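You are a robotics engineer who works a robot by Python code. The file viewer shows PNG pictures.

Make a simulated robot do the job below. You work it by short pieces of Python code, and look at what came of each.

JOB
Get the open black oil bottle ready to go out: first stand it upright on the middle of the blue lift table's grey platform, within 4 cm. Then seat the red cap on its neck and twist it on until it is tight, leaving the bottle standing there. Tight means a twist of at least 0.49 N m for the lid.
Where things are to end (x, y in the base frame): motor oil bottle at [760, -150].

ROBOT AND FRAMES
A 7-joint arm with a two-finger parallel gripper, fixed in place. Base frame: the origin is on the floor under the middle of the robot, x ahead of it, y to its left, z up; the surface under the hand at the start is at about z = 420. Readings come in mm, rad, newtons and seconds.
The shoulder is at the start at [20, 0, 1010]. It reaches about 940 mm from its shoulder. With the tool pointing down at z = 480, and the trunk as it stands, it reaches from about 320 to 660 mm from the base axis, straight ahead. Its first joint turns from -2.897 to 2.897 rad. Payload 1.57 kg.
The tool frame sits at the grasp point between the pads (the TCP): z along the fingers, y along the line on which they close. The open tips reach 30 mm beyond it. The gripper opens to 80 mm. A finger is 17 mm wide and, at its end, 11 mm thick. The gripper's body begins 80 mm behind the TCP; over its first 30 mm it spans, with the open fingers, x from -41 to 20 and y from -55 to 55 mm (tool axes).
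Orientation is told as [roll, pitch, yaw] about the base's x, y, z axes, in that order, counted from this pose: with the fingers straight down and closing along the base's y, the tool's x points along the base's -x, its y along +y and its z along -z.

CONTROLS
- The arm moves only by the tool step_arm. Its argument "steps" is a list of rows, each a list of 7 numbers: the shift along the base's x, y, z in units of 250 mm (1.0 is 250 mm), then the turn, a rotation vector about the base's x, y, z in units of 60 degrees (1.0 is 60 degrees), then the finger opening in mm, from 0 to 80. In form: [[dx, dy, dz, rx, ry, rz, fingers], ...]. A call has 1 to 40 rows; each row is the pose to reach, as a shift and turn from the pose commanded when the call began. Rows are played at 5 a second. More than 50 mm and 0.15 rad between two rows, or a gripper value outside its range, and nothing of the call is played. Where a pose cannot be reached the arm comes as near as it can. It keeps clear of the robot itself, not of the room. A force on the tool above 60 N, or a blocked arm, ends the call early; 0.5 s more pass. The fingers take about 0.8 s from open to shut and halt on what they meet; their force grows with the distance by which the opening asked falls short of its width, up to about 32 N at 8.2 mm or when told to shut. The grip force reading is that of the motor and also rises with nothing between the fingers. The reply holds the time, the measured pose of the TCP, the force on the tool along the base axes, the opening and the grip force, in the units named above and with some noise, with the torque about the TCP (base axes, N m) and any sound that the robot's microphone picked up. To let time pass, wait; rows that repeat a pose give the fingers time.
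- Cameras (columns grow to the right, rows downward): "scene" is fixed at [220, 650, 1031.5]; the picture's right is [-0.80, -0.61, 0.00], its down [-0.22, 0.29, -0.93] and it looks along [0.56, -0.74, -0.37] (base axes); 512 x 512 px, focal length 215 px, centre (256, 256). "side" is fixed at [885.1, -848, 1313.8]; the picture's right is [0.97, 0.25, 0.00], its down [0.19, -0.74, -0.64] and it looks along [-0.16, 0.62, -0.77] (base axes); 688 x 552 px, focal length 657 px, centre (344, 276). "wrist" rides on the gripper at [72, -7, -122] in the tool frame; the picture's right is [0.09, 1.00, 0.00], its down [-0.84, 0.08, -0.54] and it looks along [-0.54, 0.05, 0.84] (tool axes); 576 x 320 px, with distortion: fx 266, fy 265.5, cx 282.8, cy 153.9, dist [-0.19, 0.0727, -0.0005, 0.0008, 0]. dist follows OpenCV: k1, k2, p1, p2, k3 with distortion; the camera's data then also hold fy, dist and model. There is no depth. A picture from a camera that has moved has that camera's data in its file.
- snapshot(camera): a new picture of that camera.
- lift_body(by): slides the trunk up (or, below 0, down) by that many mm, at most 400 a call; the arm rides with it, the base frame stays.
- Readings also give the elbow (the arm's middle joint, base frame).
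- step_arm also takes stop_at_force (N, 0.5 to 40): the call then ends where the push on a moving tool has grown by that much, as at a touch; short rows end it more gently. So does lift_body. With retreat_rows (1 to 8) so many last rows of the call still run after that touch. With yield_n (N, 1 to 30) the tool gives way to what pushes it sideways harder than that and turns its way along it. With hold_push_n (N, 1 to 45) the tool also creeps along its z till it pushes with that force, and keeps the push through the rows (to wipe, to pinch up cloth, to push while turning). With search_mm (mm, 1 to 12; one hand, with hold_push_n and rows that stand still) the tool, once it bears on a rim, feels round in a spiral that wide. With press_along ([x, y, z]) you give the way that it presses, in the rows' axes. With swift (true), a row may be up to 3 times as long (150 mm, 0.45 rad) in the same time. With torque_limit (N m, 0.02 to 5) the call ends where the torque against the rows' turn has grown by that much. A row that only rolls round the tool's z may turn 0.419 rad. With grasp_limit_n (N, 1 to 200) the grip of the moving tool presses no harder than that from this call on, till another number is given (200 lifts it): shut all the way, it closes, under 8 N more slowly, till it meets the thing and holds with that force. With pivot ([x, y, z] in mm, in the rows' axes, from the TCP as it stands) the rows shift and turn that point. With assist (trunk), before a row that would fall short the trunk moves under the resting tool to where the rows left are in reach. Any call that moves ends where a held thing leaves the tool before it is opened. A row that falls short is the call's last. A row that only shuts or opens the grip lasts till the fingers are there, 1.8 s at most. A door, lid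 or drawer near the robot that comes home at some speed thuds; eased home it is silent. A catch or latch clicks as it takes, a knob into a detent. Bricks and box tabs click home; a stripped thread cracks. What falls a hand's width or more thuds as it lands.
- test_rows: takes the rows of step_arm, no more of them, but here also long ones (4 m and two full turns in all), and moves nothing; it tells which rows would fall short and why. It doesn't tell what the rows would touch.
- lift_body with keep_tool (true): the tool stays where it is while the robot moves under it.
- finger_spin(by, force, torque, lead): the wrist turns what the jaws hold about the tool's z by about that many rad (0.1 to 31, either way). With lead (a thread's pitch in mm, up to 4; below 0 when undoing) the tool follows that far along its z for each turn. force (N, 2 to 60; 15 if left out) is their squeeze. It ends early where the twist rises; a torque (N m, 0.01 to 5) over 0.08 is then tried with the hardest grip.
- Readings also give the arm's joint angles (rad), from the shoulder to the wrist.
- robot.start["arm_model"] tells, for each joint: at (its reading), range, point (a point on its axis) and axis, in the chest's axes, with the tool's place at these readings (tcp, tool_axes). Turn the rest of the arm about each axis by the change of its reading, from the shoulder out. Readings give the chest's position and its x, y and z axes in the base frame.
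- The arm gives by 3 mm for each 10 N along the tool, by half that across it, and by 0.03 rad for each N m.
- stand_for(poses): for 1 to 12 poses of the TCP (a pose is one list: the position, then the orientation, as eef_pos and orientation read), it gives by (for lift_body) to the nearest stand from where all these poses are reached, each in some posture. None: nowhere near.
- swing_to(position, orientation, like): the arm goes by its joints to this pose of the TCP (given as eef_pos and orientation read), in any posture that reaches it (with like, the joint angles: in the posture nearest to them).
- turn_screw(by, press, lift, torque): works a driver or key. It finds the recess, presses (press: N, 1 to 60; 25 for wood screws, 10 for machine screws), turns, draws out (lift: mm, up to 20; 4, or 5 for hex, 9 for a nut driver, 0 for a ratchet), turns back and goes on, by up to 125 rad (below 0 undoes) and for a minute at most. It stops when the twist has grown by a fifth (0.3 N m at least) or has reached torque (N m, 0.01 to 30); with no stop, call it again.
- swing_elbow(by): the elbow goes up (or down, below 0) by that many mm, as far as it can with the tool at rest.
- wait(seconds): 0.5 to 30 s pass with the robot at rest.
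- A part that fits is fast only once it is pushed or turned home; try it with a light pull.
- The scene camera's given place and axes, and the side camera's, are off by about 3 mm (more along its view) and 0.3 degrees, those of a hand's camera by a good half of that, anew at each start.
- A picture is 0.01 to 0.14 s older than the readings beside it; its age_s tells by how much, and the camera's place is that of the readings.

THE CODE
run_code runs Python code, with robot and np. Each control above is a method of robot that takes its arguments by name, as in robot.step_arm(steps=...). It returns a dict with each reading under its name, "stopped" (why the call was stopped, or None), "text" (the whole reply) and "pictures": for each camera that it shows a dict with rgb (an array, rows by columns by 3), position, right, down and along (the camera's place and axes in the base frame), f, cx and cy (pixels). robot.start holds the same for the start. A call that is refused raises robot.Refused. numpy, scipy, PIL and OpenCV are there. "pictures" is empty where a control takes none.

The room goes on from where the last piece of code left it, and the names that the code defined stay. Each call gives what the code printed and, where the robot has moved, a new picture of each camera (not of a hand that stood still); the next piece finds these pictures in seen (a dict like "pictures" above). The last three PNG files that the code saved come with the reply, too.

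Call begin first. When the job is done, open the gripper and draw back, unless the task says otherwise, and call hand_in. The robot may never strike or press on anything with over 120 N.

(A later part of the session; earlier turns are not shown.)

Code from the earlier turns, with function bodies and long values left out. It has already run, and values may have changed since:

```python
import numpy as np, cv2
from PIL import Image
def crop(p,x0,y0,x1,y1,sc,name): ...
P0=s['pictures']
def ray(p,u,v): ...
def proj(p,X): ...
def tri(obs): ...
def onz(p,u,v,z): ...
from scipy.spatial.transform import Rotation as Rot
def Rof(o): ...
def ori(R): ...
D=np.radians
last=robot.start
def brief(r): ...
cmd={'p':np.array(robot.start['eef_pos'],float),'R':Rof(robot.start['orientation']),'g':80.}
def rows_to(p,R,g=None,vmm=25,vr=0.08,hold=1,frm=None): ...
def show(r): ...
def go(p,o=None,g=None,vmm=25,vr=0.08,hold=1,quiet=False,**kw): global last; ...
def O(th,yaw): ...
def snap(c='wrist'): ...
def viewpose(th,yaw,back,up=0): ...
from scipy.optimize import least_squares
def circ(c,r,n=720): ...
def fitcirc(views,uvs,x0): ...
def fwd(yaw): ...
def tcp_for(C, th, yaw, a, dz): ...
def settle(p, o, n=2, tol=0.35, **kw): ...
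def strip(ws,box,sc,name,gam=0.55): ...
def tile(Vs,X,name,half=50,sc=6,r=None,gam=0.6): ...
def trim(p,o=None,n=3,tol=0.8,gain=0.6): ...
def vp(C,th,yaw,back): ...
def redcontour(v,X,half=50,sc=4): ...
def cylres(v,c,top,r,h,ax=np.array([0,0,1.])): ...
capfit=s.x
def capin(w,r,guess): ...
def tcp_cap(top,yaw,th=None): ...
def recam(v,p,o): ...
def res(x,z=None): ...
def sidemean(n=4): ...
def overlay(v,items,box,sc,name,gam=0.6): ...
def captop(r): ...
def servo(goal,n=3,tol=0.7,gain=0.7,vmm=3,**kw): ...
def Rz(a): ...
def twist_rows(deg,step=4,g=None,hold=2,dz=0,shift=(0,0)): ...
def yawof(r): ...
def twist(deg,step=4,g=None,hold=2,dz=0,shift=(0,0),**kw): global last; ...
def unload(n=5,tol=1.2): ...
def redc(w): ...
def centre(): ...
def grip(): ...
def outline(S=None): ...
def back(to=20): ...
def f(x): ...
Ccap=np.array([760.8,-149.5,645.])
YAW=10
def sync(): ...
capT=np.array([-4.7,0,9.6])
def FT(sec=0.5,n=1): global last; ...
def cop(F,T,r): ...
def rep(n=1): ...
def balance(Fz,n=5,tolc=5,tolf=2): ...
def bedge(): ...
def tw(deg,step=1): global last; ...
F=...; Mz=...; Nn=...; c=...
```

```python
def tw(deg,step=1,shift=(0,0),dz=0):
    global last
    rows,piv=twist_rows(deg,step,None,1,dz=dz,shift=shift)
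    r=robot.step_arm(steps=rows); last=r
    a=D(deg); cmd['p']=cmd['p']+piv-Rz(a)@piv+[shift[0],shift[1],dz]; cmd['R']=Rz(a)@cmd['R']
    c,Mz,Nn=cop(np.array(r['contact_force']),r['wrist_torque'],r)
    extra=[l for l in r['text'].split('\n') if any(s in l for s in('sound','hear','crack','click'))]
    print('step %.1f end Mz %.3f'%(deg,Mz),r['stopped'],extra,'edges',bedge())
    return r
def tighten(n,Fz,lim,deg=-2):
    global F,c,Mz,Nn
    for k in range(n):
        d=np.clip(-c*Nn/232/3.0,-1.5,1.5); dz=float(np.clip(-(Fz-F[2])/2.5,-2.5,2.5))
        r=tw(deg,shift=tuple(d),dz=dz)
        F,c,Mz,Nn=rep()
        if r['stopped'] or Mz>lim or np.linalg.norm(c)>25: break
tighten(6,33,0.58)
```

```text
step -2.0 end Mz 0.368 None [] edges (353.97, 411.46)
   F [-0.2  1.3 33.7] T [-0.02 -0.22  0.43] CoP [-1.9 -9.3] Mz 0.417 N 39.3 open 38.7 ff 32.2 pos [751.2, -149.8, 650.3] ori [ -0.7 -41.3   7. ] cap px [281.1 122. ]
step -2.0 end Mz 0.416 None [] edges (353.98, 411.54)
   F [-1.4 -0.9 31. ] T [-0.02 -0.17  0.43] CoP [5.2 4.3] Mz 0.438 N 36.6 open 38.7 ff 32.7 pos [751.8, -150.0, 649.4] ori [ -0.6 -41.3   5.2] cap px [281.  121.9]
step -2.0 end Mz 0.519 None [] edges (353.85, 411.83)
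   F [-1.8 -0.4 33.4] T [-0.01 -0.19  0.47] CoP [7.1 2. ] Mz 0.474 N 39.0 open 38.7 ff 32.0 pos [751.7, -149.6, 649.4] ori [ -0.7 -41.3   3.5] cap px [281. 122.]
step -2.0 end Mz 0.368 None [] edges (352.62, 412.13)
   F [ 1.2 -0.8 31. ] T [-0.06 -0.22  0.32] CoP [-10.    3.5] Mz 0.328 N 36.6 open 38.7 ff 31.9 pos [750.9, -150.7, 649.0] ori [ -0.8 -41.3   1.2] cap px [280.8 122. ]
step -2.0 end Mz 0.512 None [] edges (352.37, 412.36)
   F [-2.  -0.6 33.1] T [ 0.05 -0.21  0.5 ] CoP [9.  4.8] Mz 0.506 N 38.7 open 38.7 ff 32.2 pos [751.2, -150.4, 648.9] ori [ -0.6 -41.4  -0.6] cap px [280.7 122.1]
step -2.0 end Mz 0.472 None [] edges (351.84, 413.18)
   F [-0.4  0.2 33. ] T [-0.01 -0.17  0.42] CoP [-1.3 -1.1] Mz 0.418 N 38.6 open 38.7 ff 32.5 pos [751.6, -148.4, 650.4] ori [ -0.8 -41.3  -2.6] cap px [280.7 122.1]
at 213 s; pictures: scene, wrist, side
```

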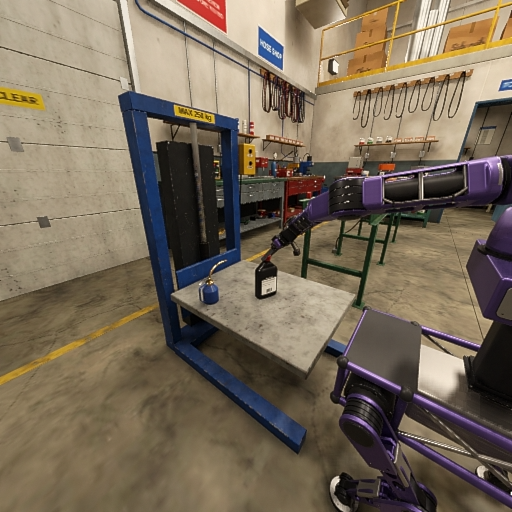

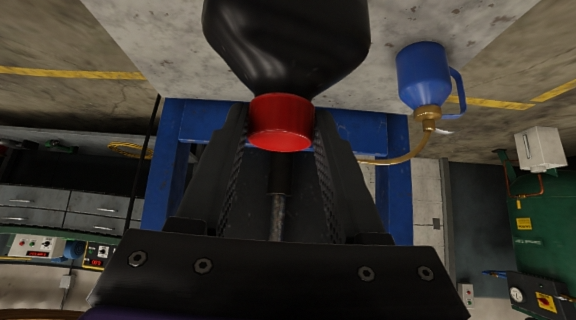

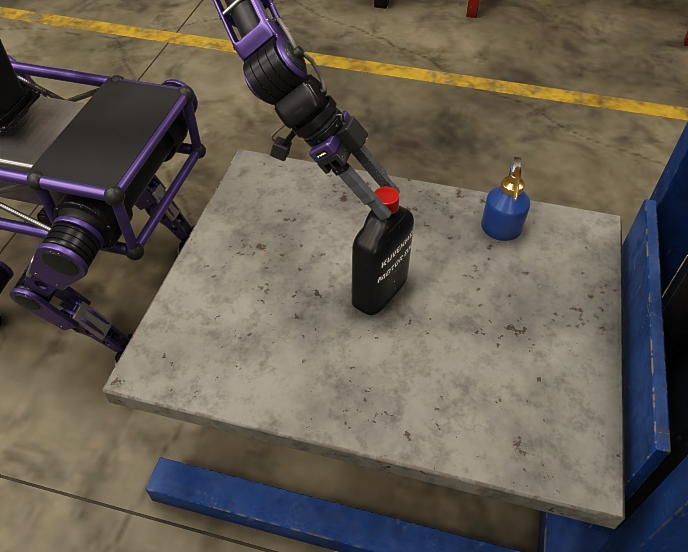

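```python
F,c,Mz,Nn=balance(44,n=5,tolc=6)
print(bedge())
tighten(6,44.5,0.62,deg=-1.5)
w=snap();overlay(w,[],(220,60,350,170),7,'a.png')
```

```text
F [ 0.1  0.3 32.6] T [ 0.01 -0.22  0.44] CoP [-3. -1.] Mz 0.437 N 38.2 open 38.7 ff 32.5 pos [751.7, -148.4, 650.4] ori [ -0.9 -41.4  -2.6] cap px [280.7 122.1]
   F [-1.7  1.5 39.9] T [ 0.08 -0.17  0.3 ] CoP [ 3.7 -5.5] Mz 0.286 N 45.5 open 38.7 ff 32.0 pos [751.9, -148.5, 650.3] ori [ -0.6 -41.5  -2.9] cap px [280.8 122.2]
   F [-2.8 -0.4 43.1] T [ 0.1  -0.23  0.26] CoP [9.4 4.6] Mz 0.266 N 48.7 open 38.7 ff 32.1 pos [751.9, -148.4, 650.1] ori [ -0.6 -41.7  -3.2] cap px [280.7 122.4]
   F [-1.7  0.8 44.6] T [ 0.11 -0.29  0.19] CoP [ 5.  -1.1] Mz 0.183 N 50.1 open 38.7 ff 31.8 pos [751.9, -148.4, 650.0] ori [ -0.5 -41.9  -3.2] cap px [280.8 122.5]
(351.83, 413.38)
step -1.5 end Mz 0.362 None [] edges (351.8, 413.37)
   F [ 0.9 -0.6 43.2] T [ 0.12 -0.43  0.42] CoP [-4.   5.8] Mz 0.425 N 48.8 open 38.6 ff 32.0 pos [750.5, -148.8, 648.1] ori [ -0.4 -42.1  -4.5] cap px [280.7 123.4]
step -1.5 end Mz 0.398 None [] edges (351.77, 413.41)
   F [-0.8  0.  43.2] T [ 0.   -0.46  0.33] CoP [4.5 0.8] Mz 0.330 N 48.8 open 38.6 ff 32.5 pos [752.1, -147.9, 648.4] ori [ -0.4 -42.2  -5.9] cap px [280.7 124.5]
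step -1.5 end Mz 0.405 None [] edges (351.76, 413.39)
   F [ 0.7  1.3 43. ] T [ 0.09 -0.45  0.33] CoP [-2.7 -3.1] Mz 0.316 N 48.6 open 38.6 ff 32.2 pos [750.5, -148.3, 647.0] ori [ -0.3 -42.3  -7.5] cap px [280.6 125.8]
step -1.5 end Mz 0.402 None [] edges (351.76, 413.48)
   F [-0.9  0.6 41.7] T [-0.01 -0.4   0.36] CoP [ 4.2 -1.7] Mz 0.356 N 47.3 open 38.3 ff 32.2 pos [751.0, -148.8, 646.7] ori [ -0.2 -42.   -9. ] cap px [280.6 127. ]
step -1.5 end Mz 0.453 None [] edges (351.75, 413.51)
   F [-0.8  0.8 42.8] T [ 0.04 -0.35  0.38] CoP [ 2.6 -1.5] Mz 0.373 N 48.4 open 38.5 ff 31.8 pos [752.3, -147.7, 645.2] ori [ -0.5 -41.8 -10.3] cap px [280.7 128.3]
step -1.5 end Mz 0.427 None [] edges (351.71, 413.48)
   F [ 0.3 -0.4 41. ] T [-0.04 -0.35  0.33] CoP [-2.5  2.8] Mz 0.333 N 46.6 open 38.2 ff 32.1 pos [751.9, -148.4, 645.2] ori [ -0.3 -42.1 -12.1] cap px [280.7 129.5]
at 225 s; pictures: scene, wrist, side, a.png
```

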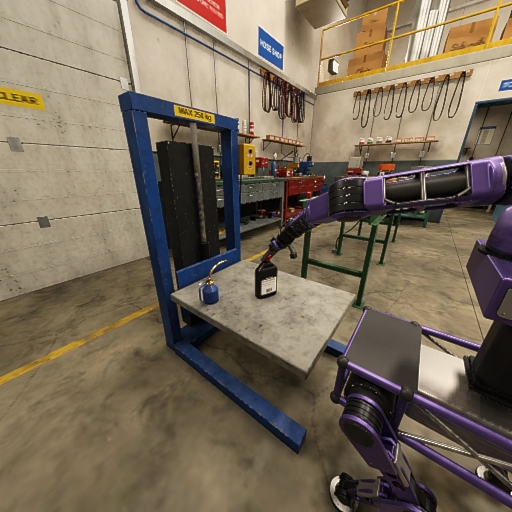

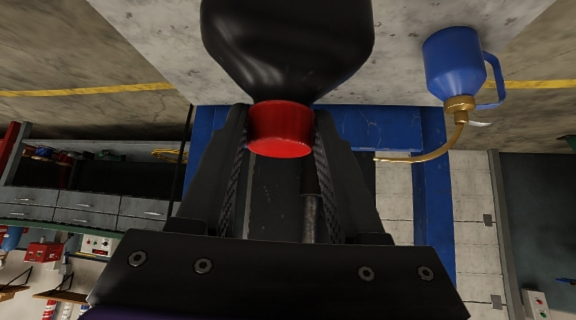

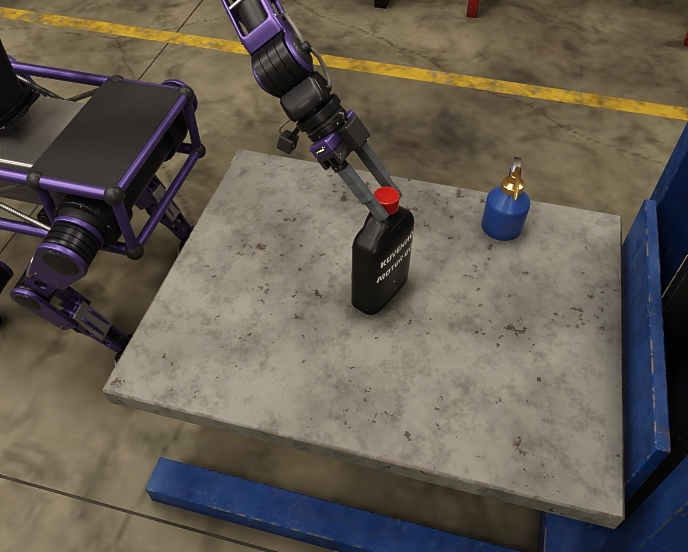

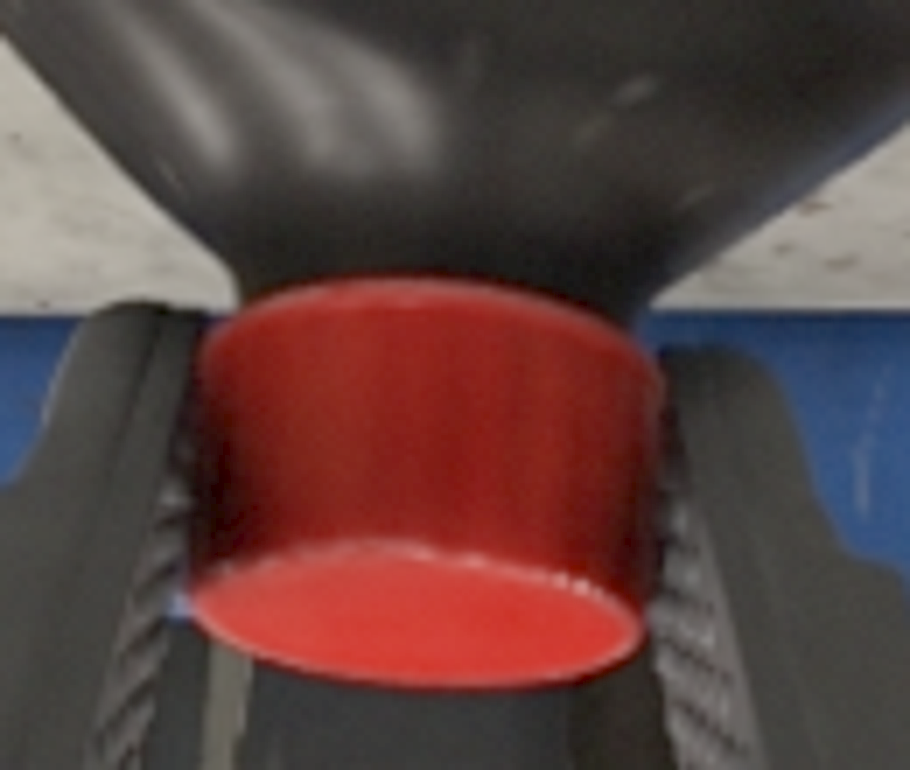

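```python
def release():
    global F,c,Mz,Nn
    r=tw(0.8)
    F,c,Mz,Nn=rep()
    for i in range(9):
        if abs(F[2])<1.5 and np.linalg.norm(F[:2])<1.2: break
        d=np.clip(F[:2]/2.5,-2,2)+(0.15*min(6,F[2]/2.2))*fwd(yawof(last))[:2]*(F[2]>3); dz=float(np.clip(F[2]/2.2,-3,6))
        go(cmd['p']+[d[0],d[1],dz],None,vmm=2,hold=2,quiet=True)
        F,c,Mz,Nn=rep()
    go(cmd['p'],None,g=56,hold=3); sync()
release()
print(bedge(), np.degrees(ori(cmd['R'])))
```

```text
step 0.8 end Mz 0.027 None [] edges (351.6, 413.51)
   F [ 1.4 -0.1 41.8] T [ 0.1  -0.33  0.09] CoP [-8.2  4.5] Mz 0.088 N 47.4 open 38.4 ff 31.9 pos [751.8, -148.3, 645.2] ori [ -0.5 -42.2 -12. ] cap px [280.5 129.5]
   F [ 0.7 -0.  31.8] T [-0.03 -0.35 -0.13] CoP [-2.9  1.3] Mz -0.131 N 37.4 open 38.4 ff 31.9 pos [751.9, -148.4, 645.3] ori [ -0.6 -41.8 -12.1] cap px [280.7 129.4]
   F [ 1.4  1.7 21.6] T [-0.17 -0.49 -0.19] CoP [ -1.8 -18.4] Mz -0.209 N 27.2 open 38.3 ff 32.3 pos [751.9, -148.6, 645.4] ori [ -0.6 -41.7 -12.1] cap px [280.7 129.5]
   F [ 0.5 -0.  11.6] T [-0.1  -0.49 -0.14] CoP [14.9 -4.3] Mz -0.141 N 17.1 open 38.3 ff 31.9 pos [752.0, -148.7, 645.5] ori [ -0.3 -41.2 -11.9] cap px [280.7 129.5]
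   F [ 0.5 -0.8  3.8] T [ 0.02 -0.43 -0.13] CoP [29.9 21.8] Mz -0.124 N 9.4 open 38.3 ff 32.0 pos [752.2, -148.8, 645.6] ori [ -0.3 -40.7 -12.1] cap px [280.6 129.6]
   F [ 0.4 -0.5  2. ] T [ 0.02 -0.35 -0.07] CoP [30.8 18.8] Mz -0.066 N 7.6 open 38.3 ff 32.0 pos [751.3, -147.7, 645.4] ori [  0.  -40.6 -12.1] cap px [280.7 129.4]
   F [ 0.2 -0.9 -0.1] T [ 0.1  -0.27 -0.02] CoP [39.5 55.1] Mz -0.012 N 5.5 open 38.3 ff 31.7 pos [751.9, -147.6, 645.5] ori [ -0.1 -40.3 -12.1] cap px [280.7 129.4]
t 237.2 pos [751.3, -147.5, 645.9] ori [ -0.46 -39.94 -11.75] F [-0.1, 0.1, -0.1] T [0.01, -0.02, 0.02] open 56.5 ff 0.0 stop None
{'mean force': [0.15, 0.0, -0.45], "joints allow a turn about the tool's z of": [5.411, -5.411]}
(351.83, 413.25) [-6.36110936e-15 -4.00000000e+01 -1.22000000e+01]
at 237 s; pictures: scene, wrist, side
```

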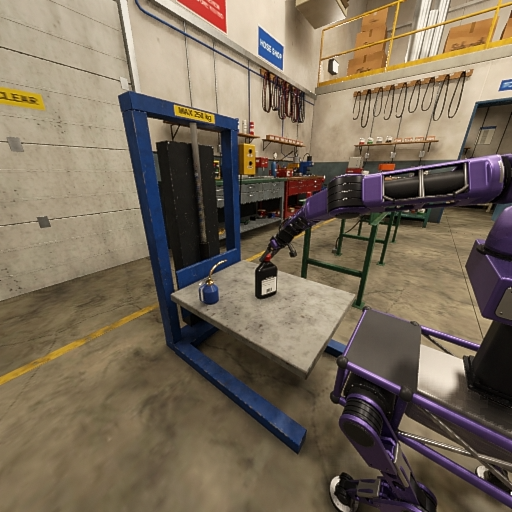

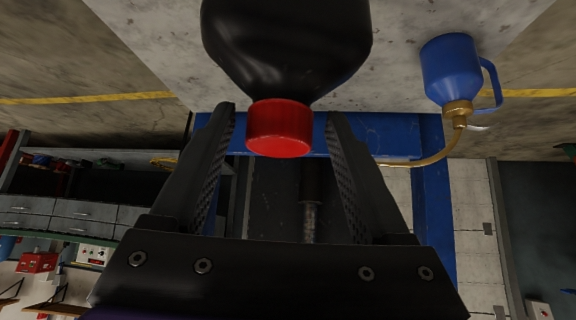

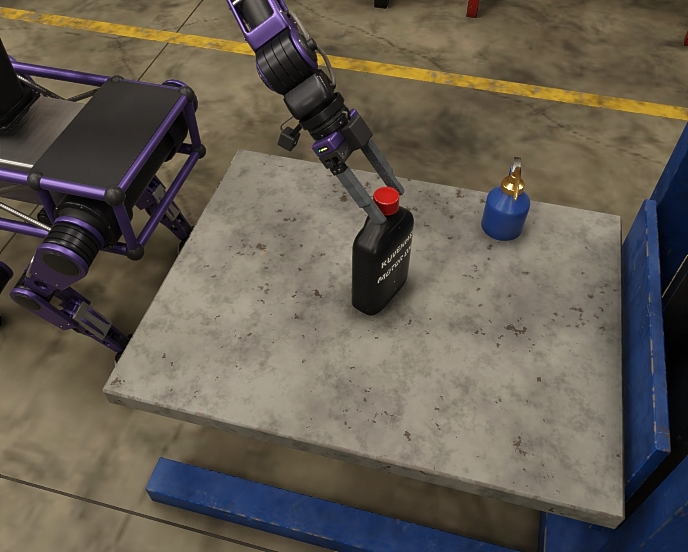

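```python
ref=(np.array([281.2,121.0]),0)
go(cmd['p']+[0,0,5],None,vmm=2,hold=1,quiet=True)
twist(20,step=4)
centre();centre()
r=last; w=snap(); wn=recam(w,r['eef_pos'],r['orientation']); top,tt=capin(wn,r,Ccap)
sync(); grip()
def rep(n=1):
    global Mc
    F,T,r=FT(n=n); c,Mz,Nn=cop(F,T,r)
    rc=(Rof(r['orientation'])@capT-[0,0,10.5])/1000; Mc=T-np.cross(rc,F)
    print('   F',F.round(1),'Mcap',Mc.round(3),'CoP',c.round(1),'open',r['opening'],'ff',r['finger_force'],'pos',r['eef_pos'],'ori',np.degrees(r['orientation']).round(1),'cap px',redc(snap())[0].round(1))
    return F,c,Mz,Nn
def adjust(d,rv):
    # shift d (mm) and turn rv (rad) about the cap's middle
    global last
    rc=cmd['R']@capT-[0,0,10.5]; Rr=Rot.from_rotvec(rv).as_matrix()
    return go(cmd['p']+np.array(d)+rc-Rr@rc,ori(Rr@cmd['R']),vmm=1.5,vr=0.01,hold=1,quiet=True)
def load(Fz,n=8,tolF=0.9,tolM=0.07,tolz=1.0,mz=None):
    global F,c,Mz,Nn
    F,c,Mz,Nn=rep()
    for i in range(n):
        if np.linalg.norm(F[:2])<tolF and np.linalg.norm(Mc[:2])<tolM and abs(F[2]-Fz)<tolz: break
        dz=float(np.clip(-(Fz-F[2])/2.2,-5,5))
        d=np.clip(F[:2]/2.6,-2,2)+0.2*dz*fwd(yawof(last))[:2]
        rv=np.r_[np.clip(Mc[:2]*0.03,-0.008,0.008),0 if mz is None else np.clip((Mc[2]-mz)*0.025,-0.006,0.006)]
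        r=adjust([d[0],d[1],dz],rv)
        if r['stopped']: print(r['stopped']);break
        F,c,Mz,Nn=rep()
load(36.5,n=10,mz=0.15)
print(bedge())
```

```text
t 239.6 pos [752.3, -150.7, 650.4] ori [  0.   -39.76   7.73] F [0.7, 1.5, 0.5] T [-0.03, 0.01, 0.0] open 56.5 ff 0.1 stop None
{'mean force': [0.11, 0.18, -0.46], "joints allow a turn about the tool's z of": [1.396, -5.061]}
   cap top [ 762.  -149.4  646. ] Tz about axis -0.014 q [-0.232, 1.691, -1.155, 1.089, -0.892, -0.887, 1.723]
   off px [-1.76  0.47] area 3579
   off px [-1.42  0.15] area 3590
top [ 760.4 -150.8  647.1] cost 0.79 in tool [-3.5 -0.4  8.6]
t 243.2 pos [752.1, -151.3, 651.5] ori [  0.11 -39.88   7.68] F [0.3, 1.3, -0.3] T [0.05, 0.01, 0.03] open 38.2 ff 31.3 stop None
{'mean force': [0.21, 0.31, -0.18], "joints allow a turn about the tool's z of": [1.396, -5.061]}
   F [-0.1 -0.1  0.2] Mcap [-0.019 -0.009  0.021] CoP [4.2 1.3] open 38.2 ff 32.6 pos [752.1, -151.3, 651.5] ori [  0.1 -39.9   7.7] cap px [281.2 120.6]
   F [-0.5  1.2  8.8] Mcap [-0.03   0.258  0.017] CoP [ -9.7 -20.8] open 38.2 ff 31.6 pos [752.0, -151.3, 651.4] ori [ -0.1 -39.9   7.8] cap px [281.3 120.5]
   F [ 0.8  0.8 17. ] Mcap [-0.005  0.097  0.153] CoP [-11.9  -8.3] open 38.2 ff 32.5 pos [752.1, -151.2, 651.5] ori [ -0.2 -40.1   7.8] cap px [281.3 120.2]
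   F [ 0.8  1.5 25.4] Mcap [ 0.144  0.119 -0.034] CoP [-9.5 -6.1] open 38.2 ff 31.7 pos [752.1, -151.3, 651.4] ori [  0.2 -40.4   7.6] cap px [281.2 120. ]
   F [ 0.1  0.7 33.7] Mcap [ 0.097  0.16  -0.056] CoP [-4.9 -1.2] open 38.2 ff 32.4 pos [752.2, -151.3, 651.4] ori [  0.1 -40.8   7.5] cap px [281.3 119.8]
   F [-0.6  0.2 35.1] Mcap [0.172 0.033 0.177] CoP [2.5 3.1] open 38.2 ff 31.6 pos [752.3, -151.2, 651.4] ori [  0.4 -40.6   7.2] cap px [281.3 119.9]
   F [ 0.3 -1.2 36.6] Mcap [ 0.072 -0.009  0.172] CoP [-1.3  8.1] open 38.2 ff 31.8 pos [752.2, -151.2, 651.3] ori [  0.5 -40.6   6.9] cap px [281.2 119.9]
   F [ 1.8 -0.3 36. ] Mcap [ 0.091 -0.003  0.155] CoP [-9.6  3.9] open 38.2 ff 31.9 pos [752.0, -151.0, 651.3] ori [  0.3 -40.6   6.8] cap px [281.2 120. ]
   F [-0.3  0.8 36.7] Mcap [-0.247  0.103 -0.018] CoP [-0.9 -9.8] open 38.2 ff 31.7 pos [752.4, -151.4, 651.3] ori [  0.7 -40.6   6.5] cap px [281.3 120. ]
   F [ 0.4 -0.4 36.5] Mcap [0.031 0.001 0.034] CoP [-2.   2.8] open 38.2 ff 31.7 pos [752.3, -151.2, 651.2] ori [  0.5 -40.6   6.8] cap px [281.2 120. ]
(351.79, 413.34)
at 255 s; pictures: scene, wrist, side
```

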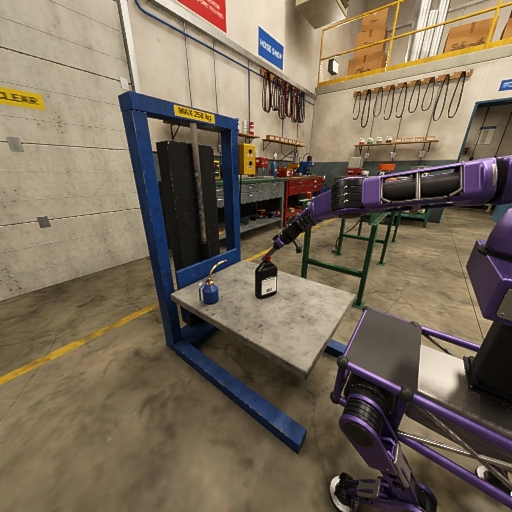

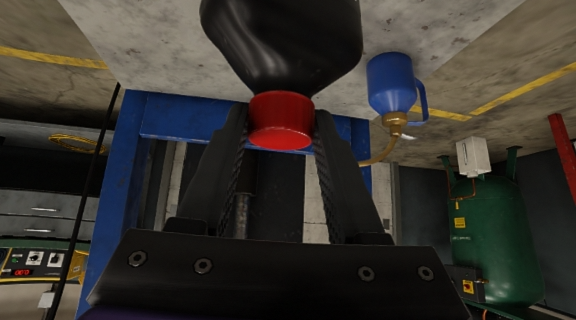

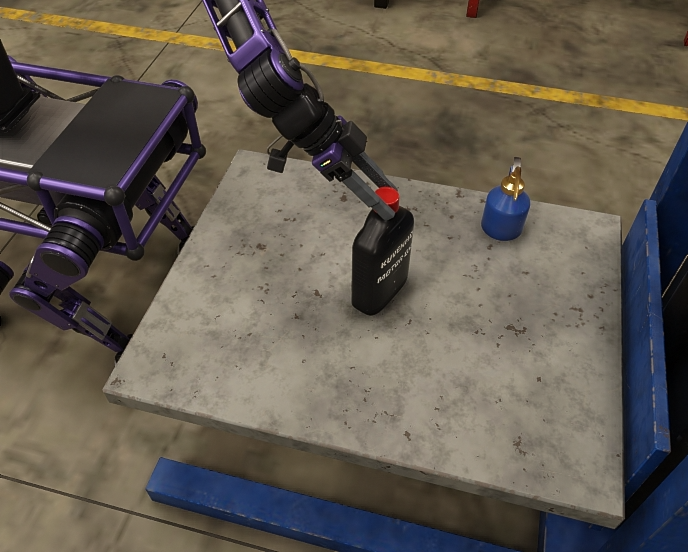

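```python
log=[]
def tighten(n,Fz,lim,deg=-1):
    global F,c,Mz,Nn
    for k in range(n):
        d=np.clip(F[:2]/4.0,-0.8,0.8); dz=float(np.clip(-(Fz-F[2])/3.5,-1,1))
        r=tw(deg,step=0.5,shift=tuple(d),dz=dz)
        F,c,Mz,Nn=rep(2); log.append((yawof(last),Mz,F[2]))
        if r['stopped'] or Mz>lim or np.linalg.norm(c)>25: break
tighten(10,37,0.58)
```

```text
step -1.0 end Mz 0.479 None [] edges (351.8, 413.38)
   F [-1.5 -0.  36.4] Mcap [0.114 0.012 0.334] CoP [7.7 2.9] open 38.2 ff 31.5 pos [752.5, -151.2, 651.2] ori [  0.4 -40.5   6.3] cap px [281.3 120.1]
step -1.0 end Mz 0.545 None [] edges (351.77, 413.39)
   F [-0.1  0.7 36.2] Mcap [ 0.144 -0.008  0.428] CoP [ 0.8 -0.2] open 38.2 ff 32.1 pos [752.5, -151.0, 651.2] ori [  0.6 -40.5   5.3] cap px [281.2 120.1]
step -1.0 end Mz 0.549 None [] edges (351.59, 413.58)
   F [ 0.6  0.8 37.9] Mcap [0.038 0.08  0.483] CoP [-5.1 -3. ] open 38.2 ff 32.1 pos [752.6, -151.0, 651.1] ori [  0.5 -40.5   4.2] cap px [281.1 120.2]
step -1.0 end Mz 0.573 None [] edges (351.49, 413.69)
   F [ 0.6 -0.4 36.3] Mcap [0.073 0.114 0.369] CoP [-5.6  3.9] open 38.3 ff 32.1 pos [753.5, -151.3, 649.7] ori [  0.3 -40.5   3.4] cap px [281.2 120.3]
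step -1.0 end Mz 0.379 None [] edges (350.88, 413.96)
   F [-0.9 -0.1 36.9] Mcap [0.105 0.013 0.346] CoP [4.2 3. ] open 38.3 ff 31.4 pos [753.6, -151.3, 649.6] ori [  0.2 -40.4   2.4] cap px [281.1 120.3]
step -1.0 end Mz 0.553 None [] edges (350.85, 414.19)
   F [-1.1 -0.1 36. ] Mcap [-0.058 -0.083  0.501] CoP [ 7.8 -0.6] open 38.3 ff 31.8 pos [753.7, -151.2, 649.6] ori [  0.1 -40.3   1.6] cap px [281.1 120.3]
step -1.0 end Mz 0.454 None [] edges (350.78, 414.28)
   F [ 1.9  0.2 36. ] Mcap [-0.15  -0.053  0.333] CoP [-8.8 -4.6] open 38.3 ff 32.1 pos [753.4, -151.1, 649.5] ori [  0.1 -40.6   0.2] cap px [281.  120.5]
step -1.0 end Mz 0.586 None [] edges (350.74, 414.39)
   F [-1.8 -0.6 38.3] Mcap [-0.088  0.029  0.476] CoP [8.2 1. ] open 38.3 ff 31.7 pos [753.7, -151.0, 649.5] ori [  0.2 -40.6  -0.6] cap px [280.9 120.5]
step -1.0 end Mz 0.598 None [] edges (350.72, 414.47)
   F [-0.9 -0.1 38.1] Mcap [-0.045 -0.104  0.511] CoP [ 6.8 -0.5] open 38.3 ff 32.1 pos [753.7, -150.9, 649.5] ori [ -0.1 -40.6  -1.2] cap px [281.  120.5]
step -1.0 end Mz 0.554 None [] edges (350.53, 414.71)
   F [ 0.3 -0.3 38.4] Mcap [-0.12   0.112  0.523] CoP [-4.2 -1.3] open 38.3 ff 32.0 pos [753.4, -150.5, 649.2] ori [  0.1 -40.7  -2.5] cap px [281.  120.6]
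at 272 s; pictures: scene, wrist, side
```

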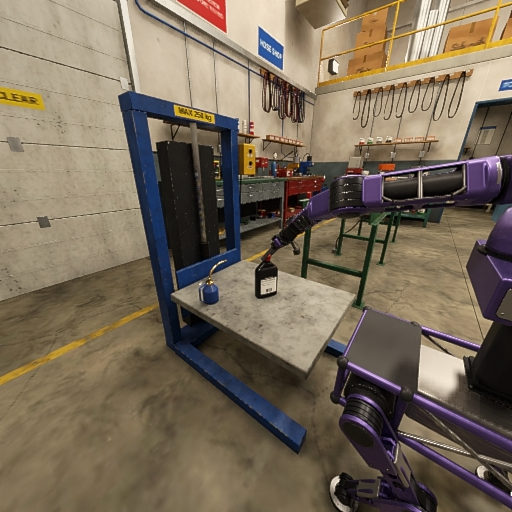

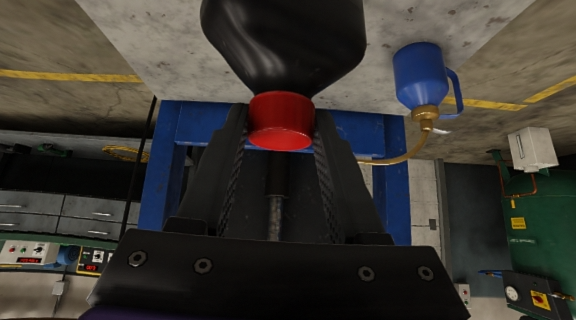

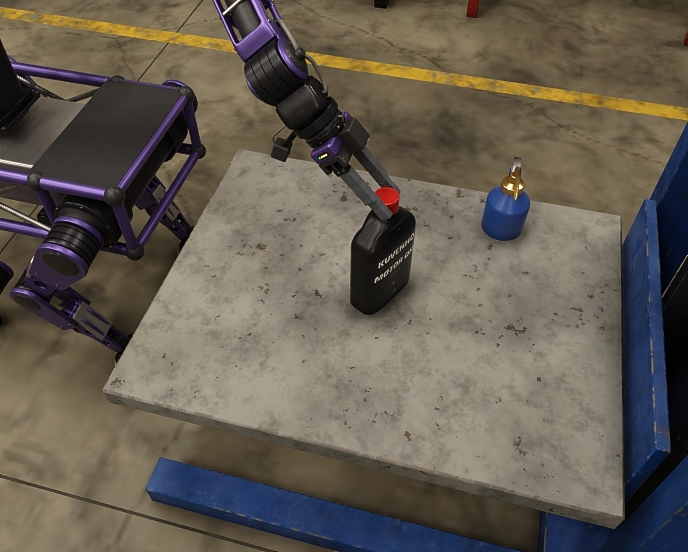

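```python
tighten(7,40,0.57,deg=-0.9)
w=snap();overlay(w,[],(220,60,350,170),7,'a.png')
```

```text
step -0.9 end Mz 0.540 None [] edges (350.09, 415.07)
   F [ 0.3 -0.5 38.3] Mcap [-0.141  0.11   0.475] CoP [-3.8 -0.6] open 38.3 ff 31.8 pos [753.5, -150.5, 649.2] ori [  0.2 -40.7  -3.4] cap px [280.9 120.6]
step -0.9 end Mz 0.511 None [] edges (349.84, 415.25)
   F [ 0.2 -1.1 38.3] Mcap [-0.002  0.043  0.416] CoP [-1.8  5.4] open 38.7 ff 32.4 pos [753.5, -150.4, 649.1] ori [  0.4 -40.7  -4.5] cap px [280.9 120.5]
step -0.9 end Mz 0.579 None [] edges (349.78, 415.36)
   F [ 0.2 -0.5 39.5] Mcap [ 0.036 -0.116  0.56 ] CoP [1.7 3.2] open 38.5 ff 32.6 pos [753.6, -150.3, 649.1] ori [  0.3 -40.7  -5.3] cap px [281.  120.6]
step -0.9 end Mz 0.630 None [] edges (349.73, 415.44)
   F [ 0.2 -0.3 39.2] Mcap [ 0.022 -0.102  0.522] CoP [1.2 1.7] open 38.5 ff 32.1 pos [753.7, -150.2, 649.0] ori [  0.2 -41.   -5.9] cap px [280.9 120.7]
step -0.9 end Mz 0.581 None [] edges (349.64, 415.69)
   F [-0.4  0.6 38.6] Mcap [-0.097 -0.218  0.549] CoP [ 6.7 -5.4] open 38.4 ff 32.7 pos [753.9, -150.3, 649.0] ori [  0.4 -40.9  -6.8] cap px [280.9 120.8]
step -0.9 end Mz 0.584 None [] edges (349.13, 415.84)
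   F [ 0.6  0.1 38.7] Mcap [-0.185 -0.044  0.523] CoP [-2.1 -4.6] open 38.2 ff 31.8 pos [753.7, -150.1, 648.9] ori [  0.5 -40.9  -8.2] cap px [280.8 121. ]
step -0.9 end Mz 0.549 None [] edges (349.04, 416.24)
   F [-2.3  0.1 40.9] Mcap [ 0.039 -0.141  0.483] CoP [13.9  0.5] open 38.2 ff 31.9 pos [754.3, -149.8, 649.7] ori [  0.1 -41.1  -8.7] cap px [280.9 121. ]
at 284 s; pictures: scene, wrist, side, a.png
```

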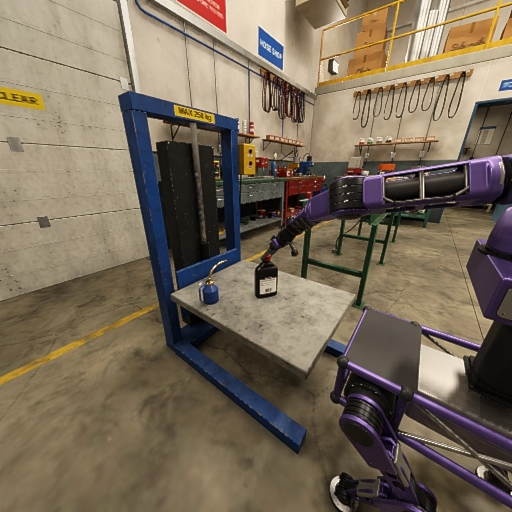

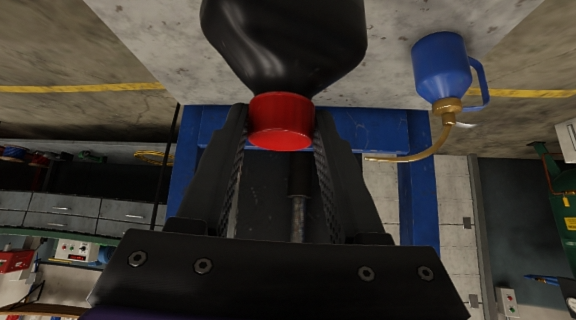

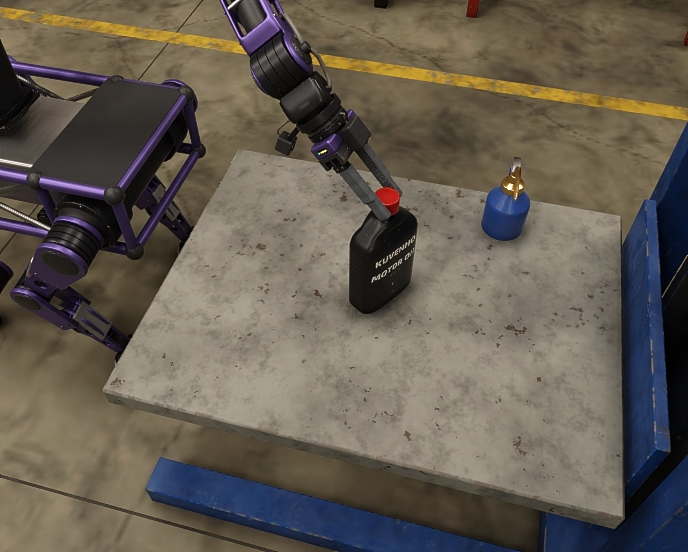

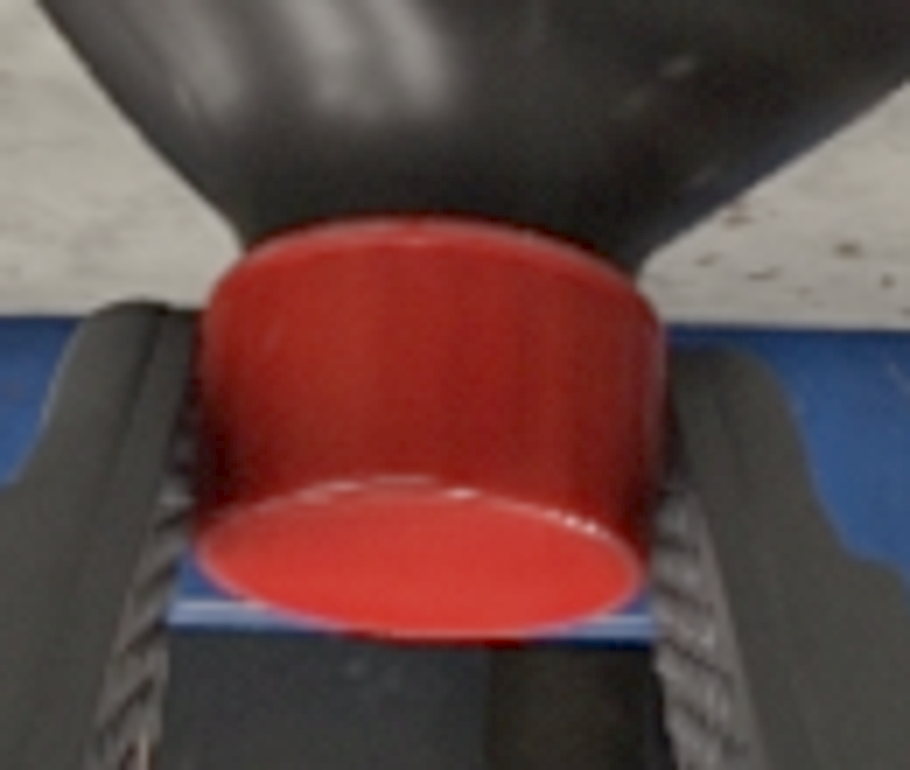

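```python
for i in range(10):
    if abs(F[2])<1.5 and np.linalg.norm(F[:2])<1.0: break
    dz=float(np.clip(F[2]/2.2,-3,4.5))
    d=np.clip(F[:2]/2.6,-2,2)+0.2*dz*fwd(yawof(last))[:2]
    rz=-0.003 if Mc[2]<0.08 and F[2]>8 else 0
    adjust([d[0],d[1],dz],np.r_[np.clip(Mc[:2]*0.02,-0.006,0.006),rz])
    F,c,Mz,Nn=rep()
print(bedge())
if abs(F[2])<2.5:
    go(cmd['p'],None,g=44,hold=3); go(cmd['p'],None,g=70,hold=3); sync()
    print(bedge())
```

```text
F [-0.3 -0.7 31.8] Mcap [-0.162 -0.186  0.457] CoP [ 6.9 -0.4] open 38.2 ff 32.0 pos [754.3, -149.7, 649.8] ori [  0.2 -40.7  -9.1] cap px [280.9 121. ]
   F [ 1.7  0.5 24. ] Mcap [-0.171 -0.083  0.192] CoP [-9.4 -9.7] open 38.2 ff 31.6 pos [754.1, -149.7, 649.9] ori [  0.1 -40.5  -9.2] cap px [280.8 120.7]
   F [ 0.5  1.1 15.8] Mcap [-0.201 -0.2    0.079] CoP [  4.2 -20.2] open 38.2 ff 31.8 pos [754.3, -149.8, 650.1] ori [  0.2 -40.1  -9.4] cap px [280.9 120.6]
   F [ 0.  -0.3  9.4] Mcap [ 0.069 -0.168  0.173] CoP [10.5  8.7] open 38.2 ff 31.9 pos [754.2, -149.5, 650.1] ori [  0.2 -40.1  -9.6] cap px [280.8 120.7]
   F [-1.   0.3  3.3] Mcap [ 0.18  -0.123  0.039] CoP [39.1 12.4] open 38.2 ff 32.0 pos [754.0, -149.7, 651.3] ori [  0.8 -39.8 -10. ] cap px [280.7 120.7]
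   F [-0.3  0.5  0.1] Mcap [ 0.253 -0.153  0.076] CoP [37.9 24.7] open 38.2 ff 31.9 pos [754.1, -149.5, 651.4] ori [  0.8 -39.7 -10.3] cap px [280.7 120.8]
(348.83, 416.68)
t 294.1 pos [752.9, -149.4, 650.1] ori [  0.52 -39.76  -9.8 ] F [0.7, -1.0, -0.2] T [0.01, -0.01, -0.01] open 44.6 ff 0.0 stop None
{'mean force': [-0.05, 0.32, 0.1], "joints allow a turn about the tool's z of": [5.411, -5.411]}
t 295.3 pos [752.9, -149.4, 650.1] ori [  0.52 -39.76  -9.8 ] F [-0.1, -0.1, -0.1] T [0.0, -0.03, -0.01] open 70.5 ff 0.1 stop None
{'mean force': [0.17, 0.29, -0.16], "joints allow a turn about the tool's z of": [5.411, -5.411]}
(348.74, 416.37)
at 295 s; pictures: scene, wrist, side
```

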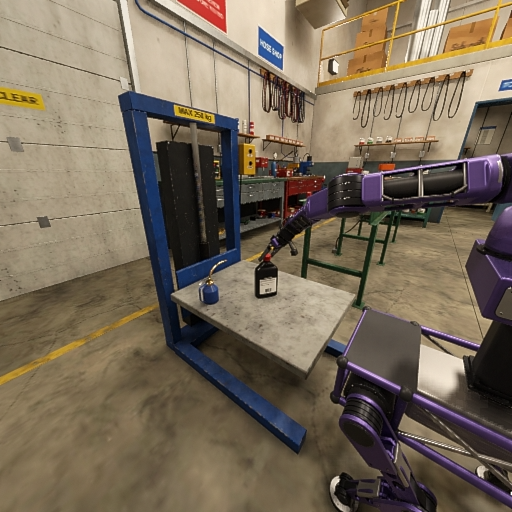

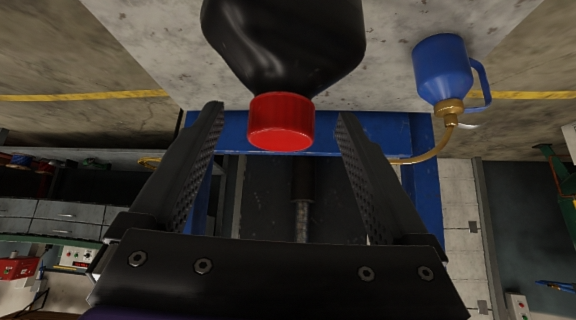

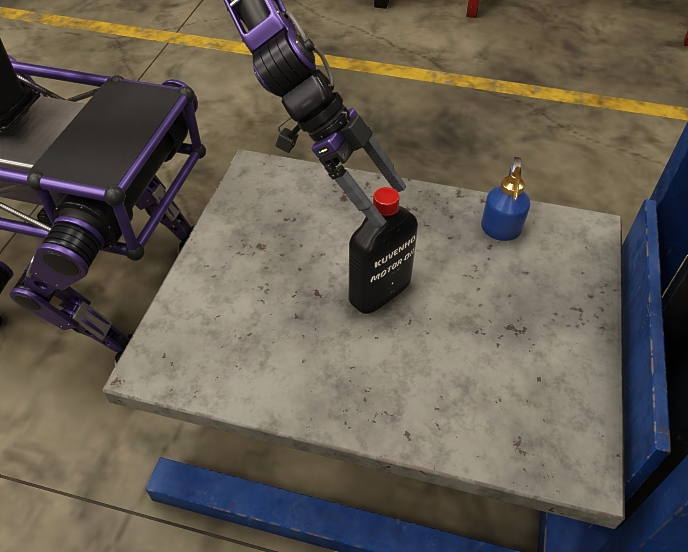

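```python
go(cmd['p']-55*cmd['R'][:,2]+[0,0,5],None,g=80,vmm=10,hold=1)
Cc=np.array([762.,-150,645.5])
VS=[]
for th,yaw in [(66,-45),(66,25)]:
    o=O(th,yaw); p=Cc-[0,0,12]-Rof(o)[:,2]*95
    t=robot.test_rows(steps=rows_to(p,Rof(o)))['text']; print(t)
    if 'every row' not in t: continue
    if th==66 and yaw==25: go(Cc-[0,0,12]-Rof(O(66,-10))[:,2]*95,O(66,-10),hold=0,quiet=True)
    r=go(p,o,hold=3); VS.append(snap())
print(tile(VS,Cc-[0,0,20],'a.png',half=40,sc=8,gam=0.7))
p=[560,-150,780];o=O(25,-10)
print(robot.test_rows(steps=rows_to(p,Rof(o)))['text'])
r=go(p,o,hold=3)
w=snap(); c_=redcontour(w,Cc-[0,0,10],half=25)
s=least_squares(lambda x:cylres(w,c_,np.r_[x,645.5],capfit[3],capfit[4]),Cc[:2],diff_step=1e-3);print('cap xy',s.x.round(1),np.std(s.fun).round(2))
S=sidemean(2)
a=np.hstack([P0['side']['rgb'][130:370,230:560],S['rgb'][130:370,230:560]])
Image.fromarray(a).resize((1320,480),Image.BICUBIC).save('b.png')
```

```text
t 297.1 pos [721.0, -143.3, 697.6] ori [  0.52 -39.76  -9.8 ] F [0.4, 0.1, -0.1] T [-0.02, 0.0, 0.01] open 80.0 ff 0.0 stop None
{"joints allow a turn about the tool's z of": [5.411, -5.236]}
every row is in reach
t 299.7 pos [699.9, -88.6, 670.7] ori [ -0.8  -65.55 -44.46] F [0.1, -0.5, 0.1] T [0.01, -0.02, -0.02] open 80.0 ff 0.0 stop None
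{'mean force': [-0.03, 0.19, -0.02], "joints allow a turn about the tool's z of": [2.269, -5.76]}
every row is in reach
t 304.0 pos [682.2, -187.1, 672.1] ori [ -0.17 -66.    25.04] F [0.4, 0.1, 0.2] T [0.01, 0.01, 0.0] open 80.0 ff 0.1 stop None
{'mean force': [0.23, 0.28, -0.4], "joints allow a turn about the tool's z of": [2.443, -4.363]}
[(242, 38), (244, 38)]
every row is in reach
t 307.1 pos [560.6, -151.0, 779.8] ori [ -0.11 -25.04  -9.85] F [-0.1, 0.3, -0.6] T [0.01, 0.06, 0.03] open 80.0 ff 0.1 stop None
{'mean force': [-0.16, -0.12, -0.02], "joints allow a turn about the tool's z of": [1.222, -5.236]}
cap xy [ 759.  -152.2] 0.4
at 307 s; pictures: scene, wrist, side, a.png, b.png
```

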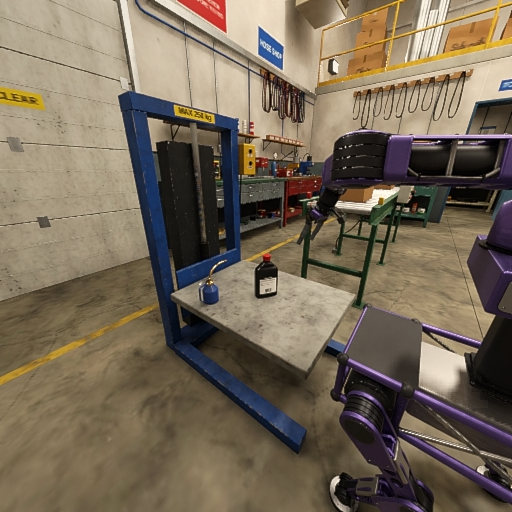

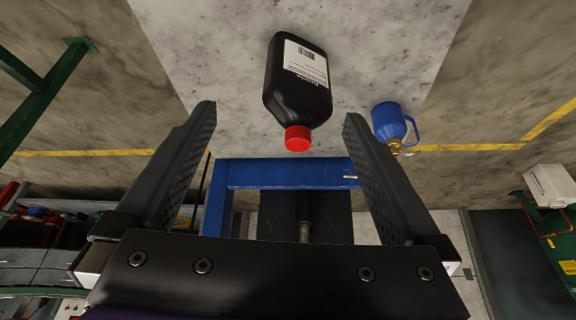

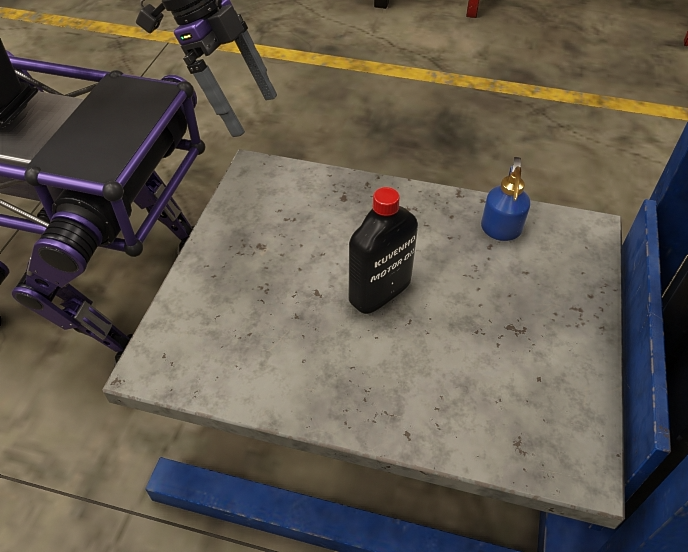

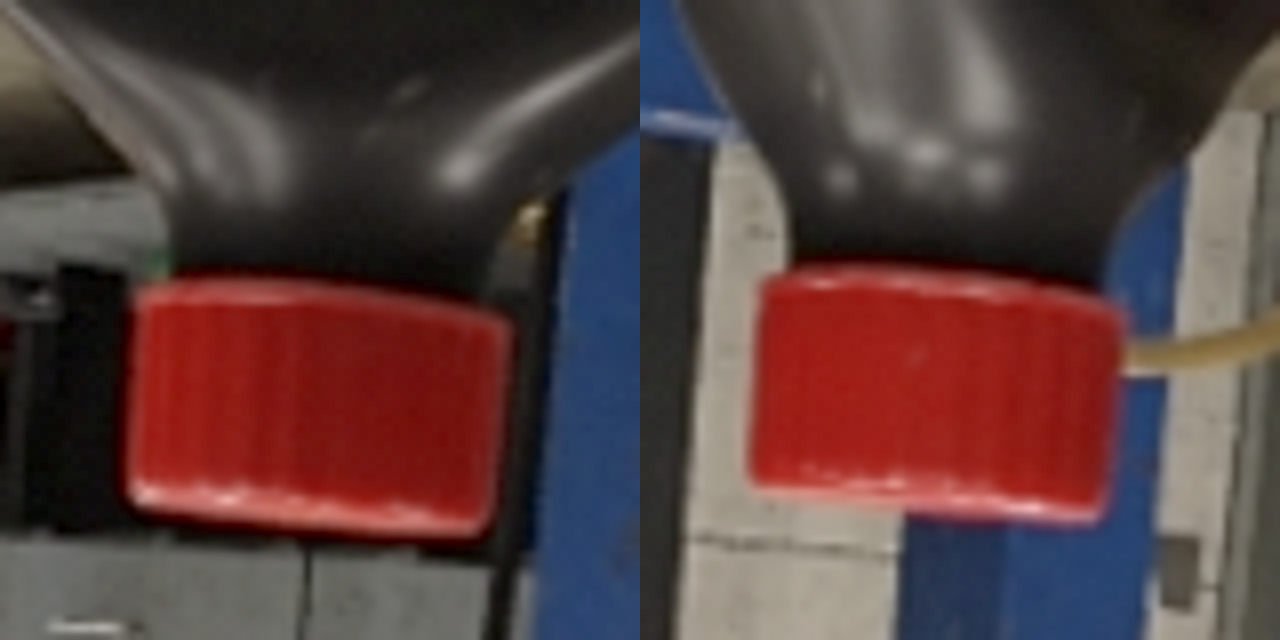

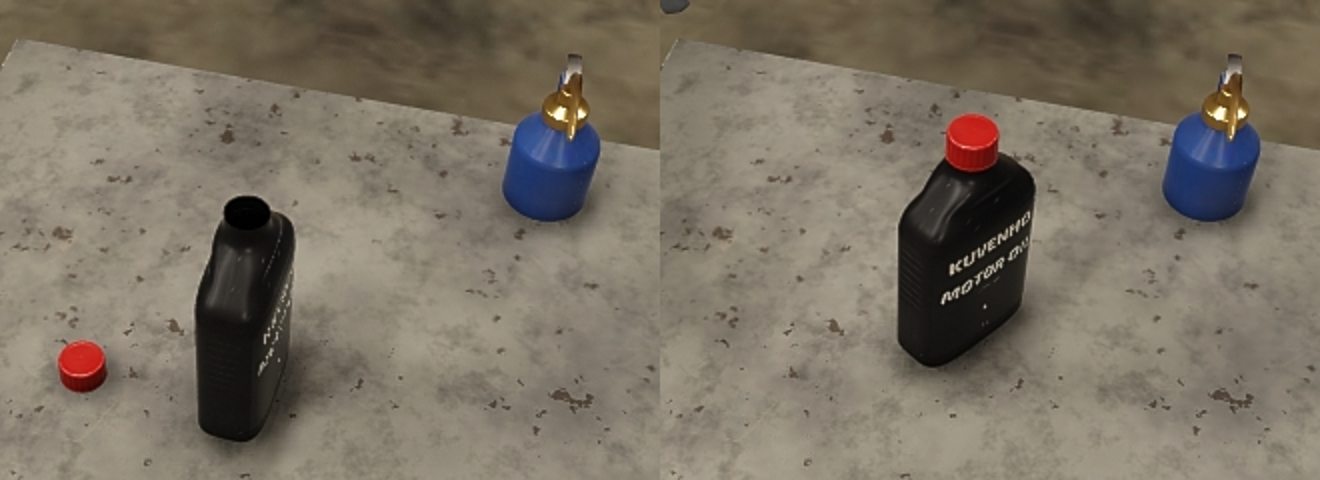

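Request:
hand_in()

```text
Handed in.
```

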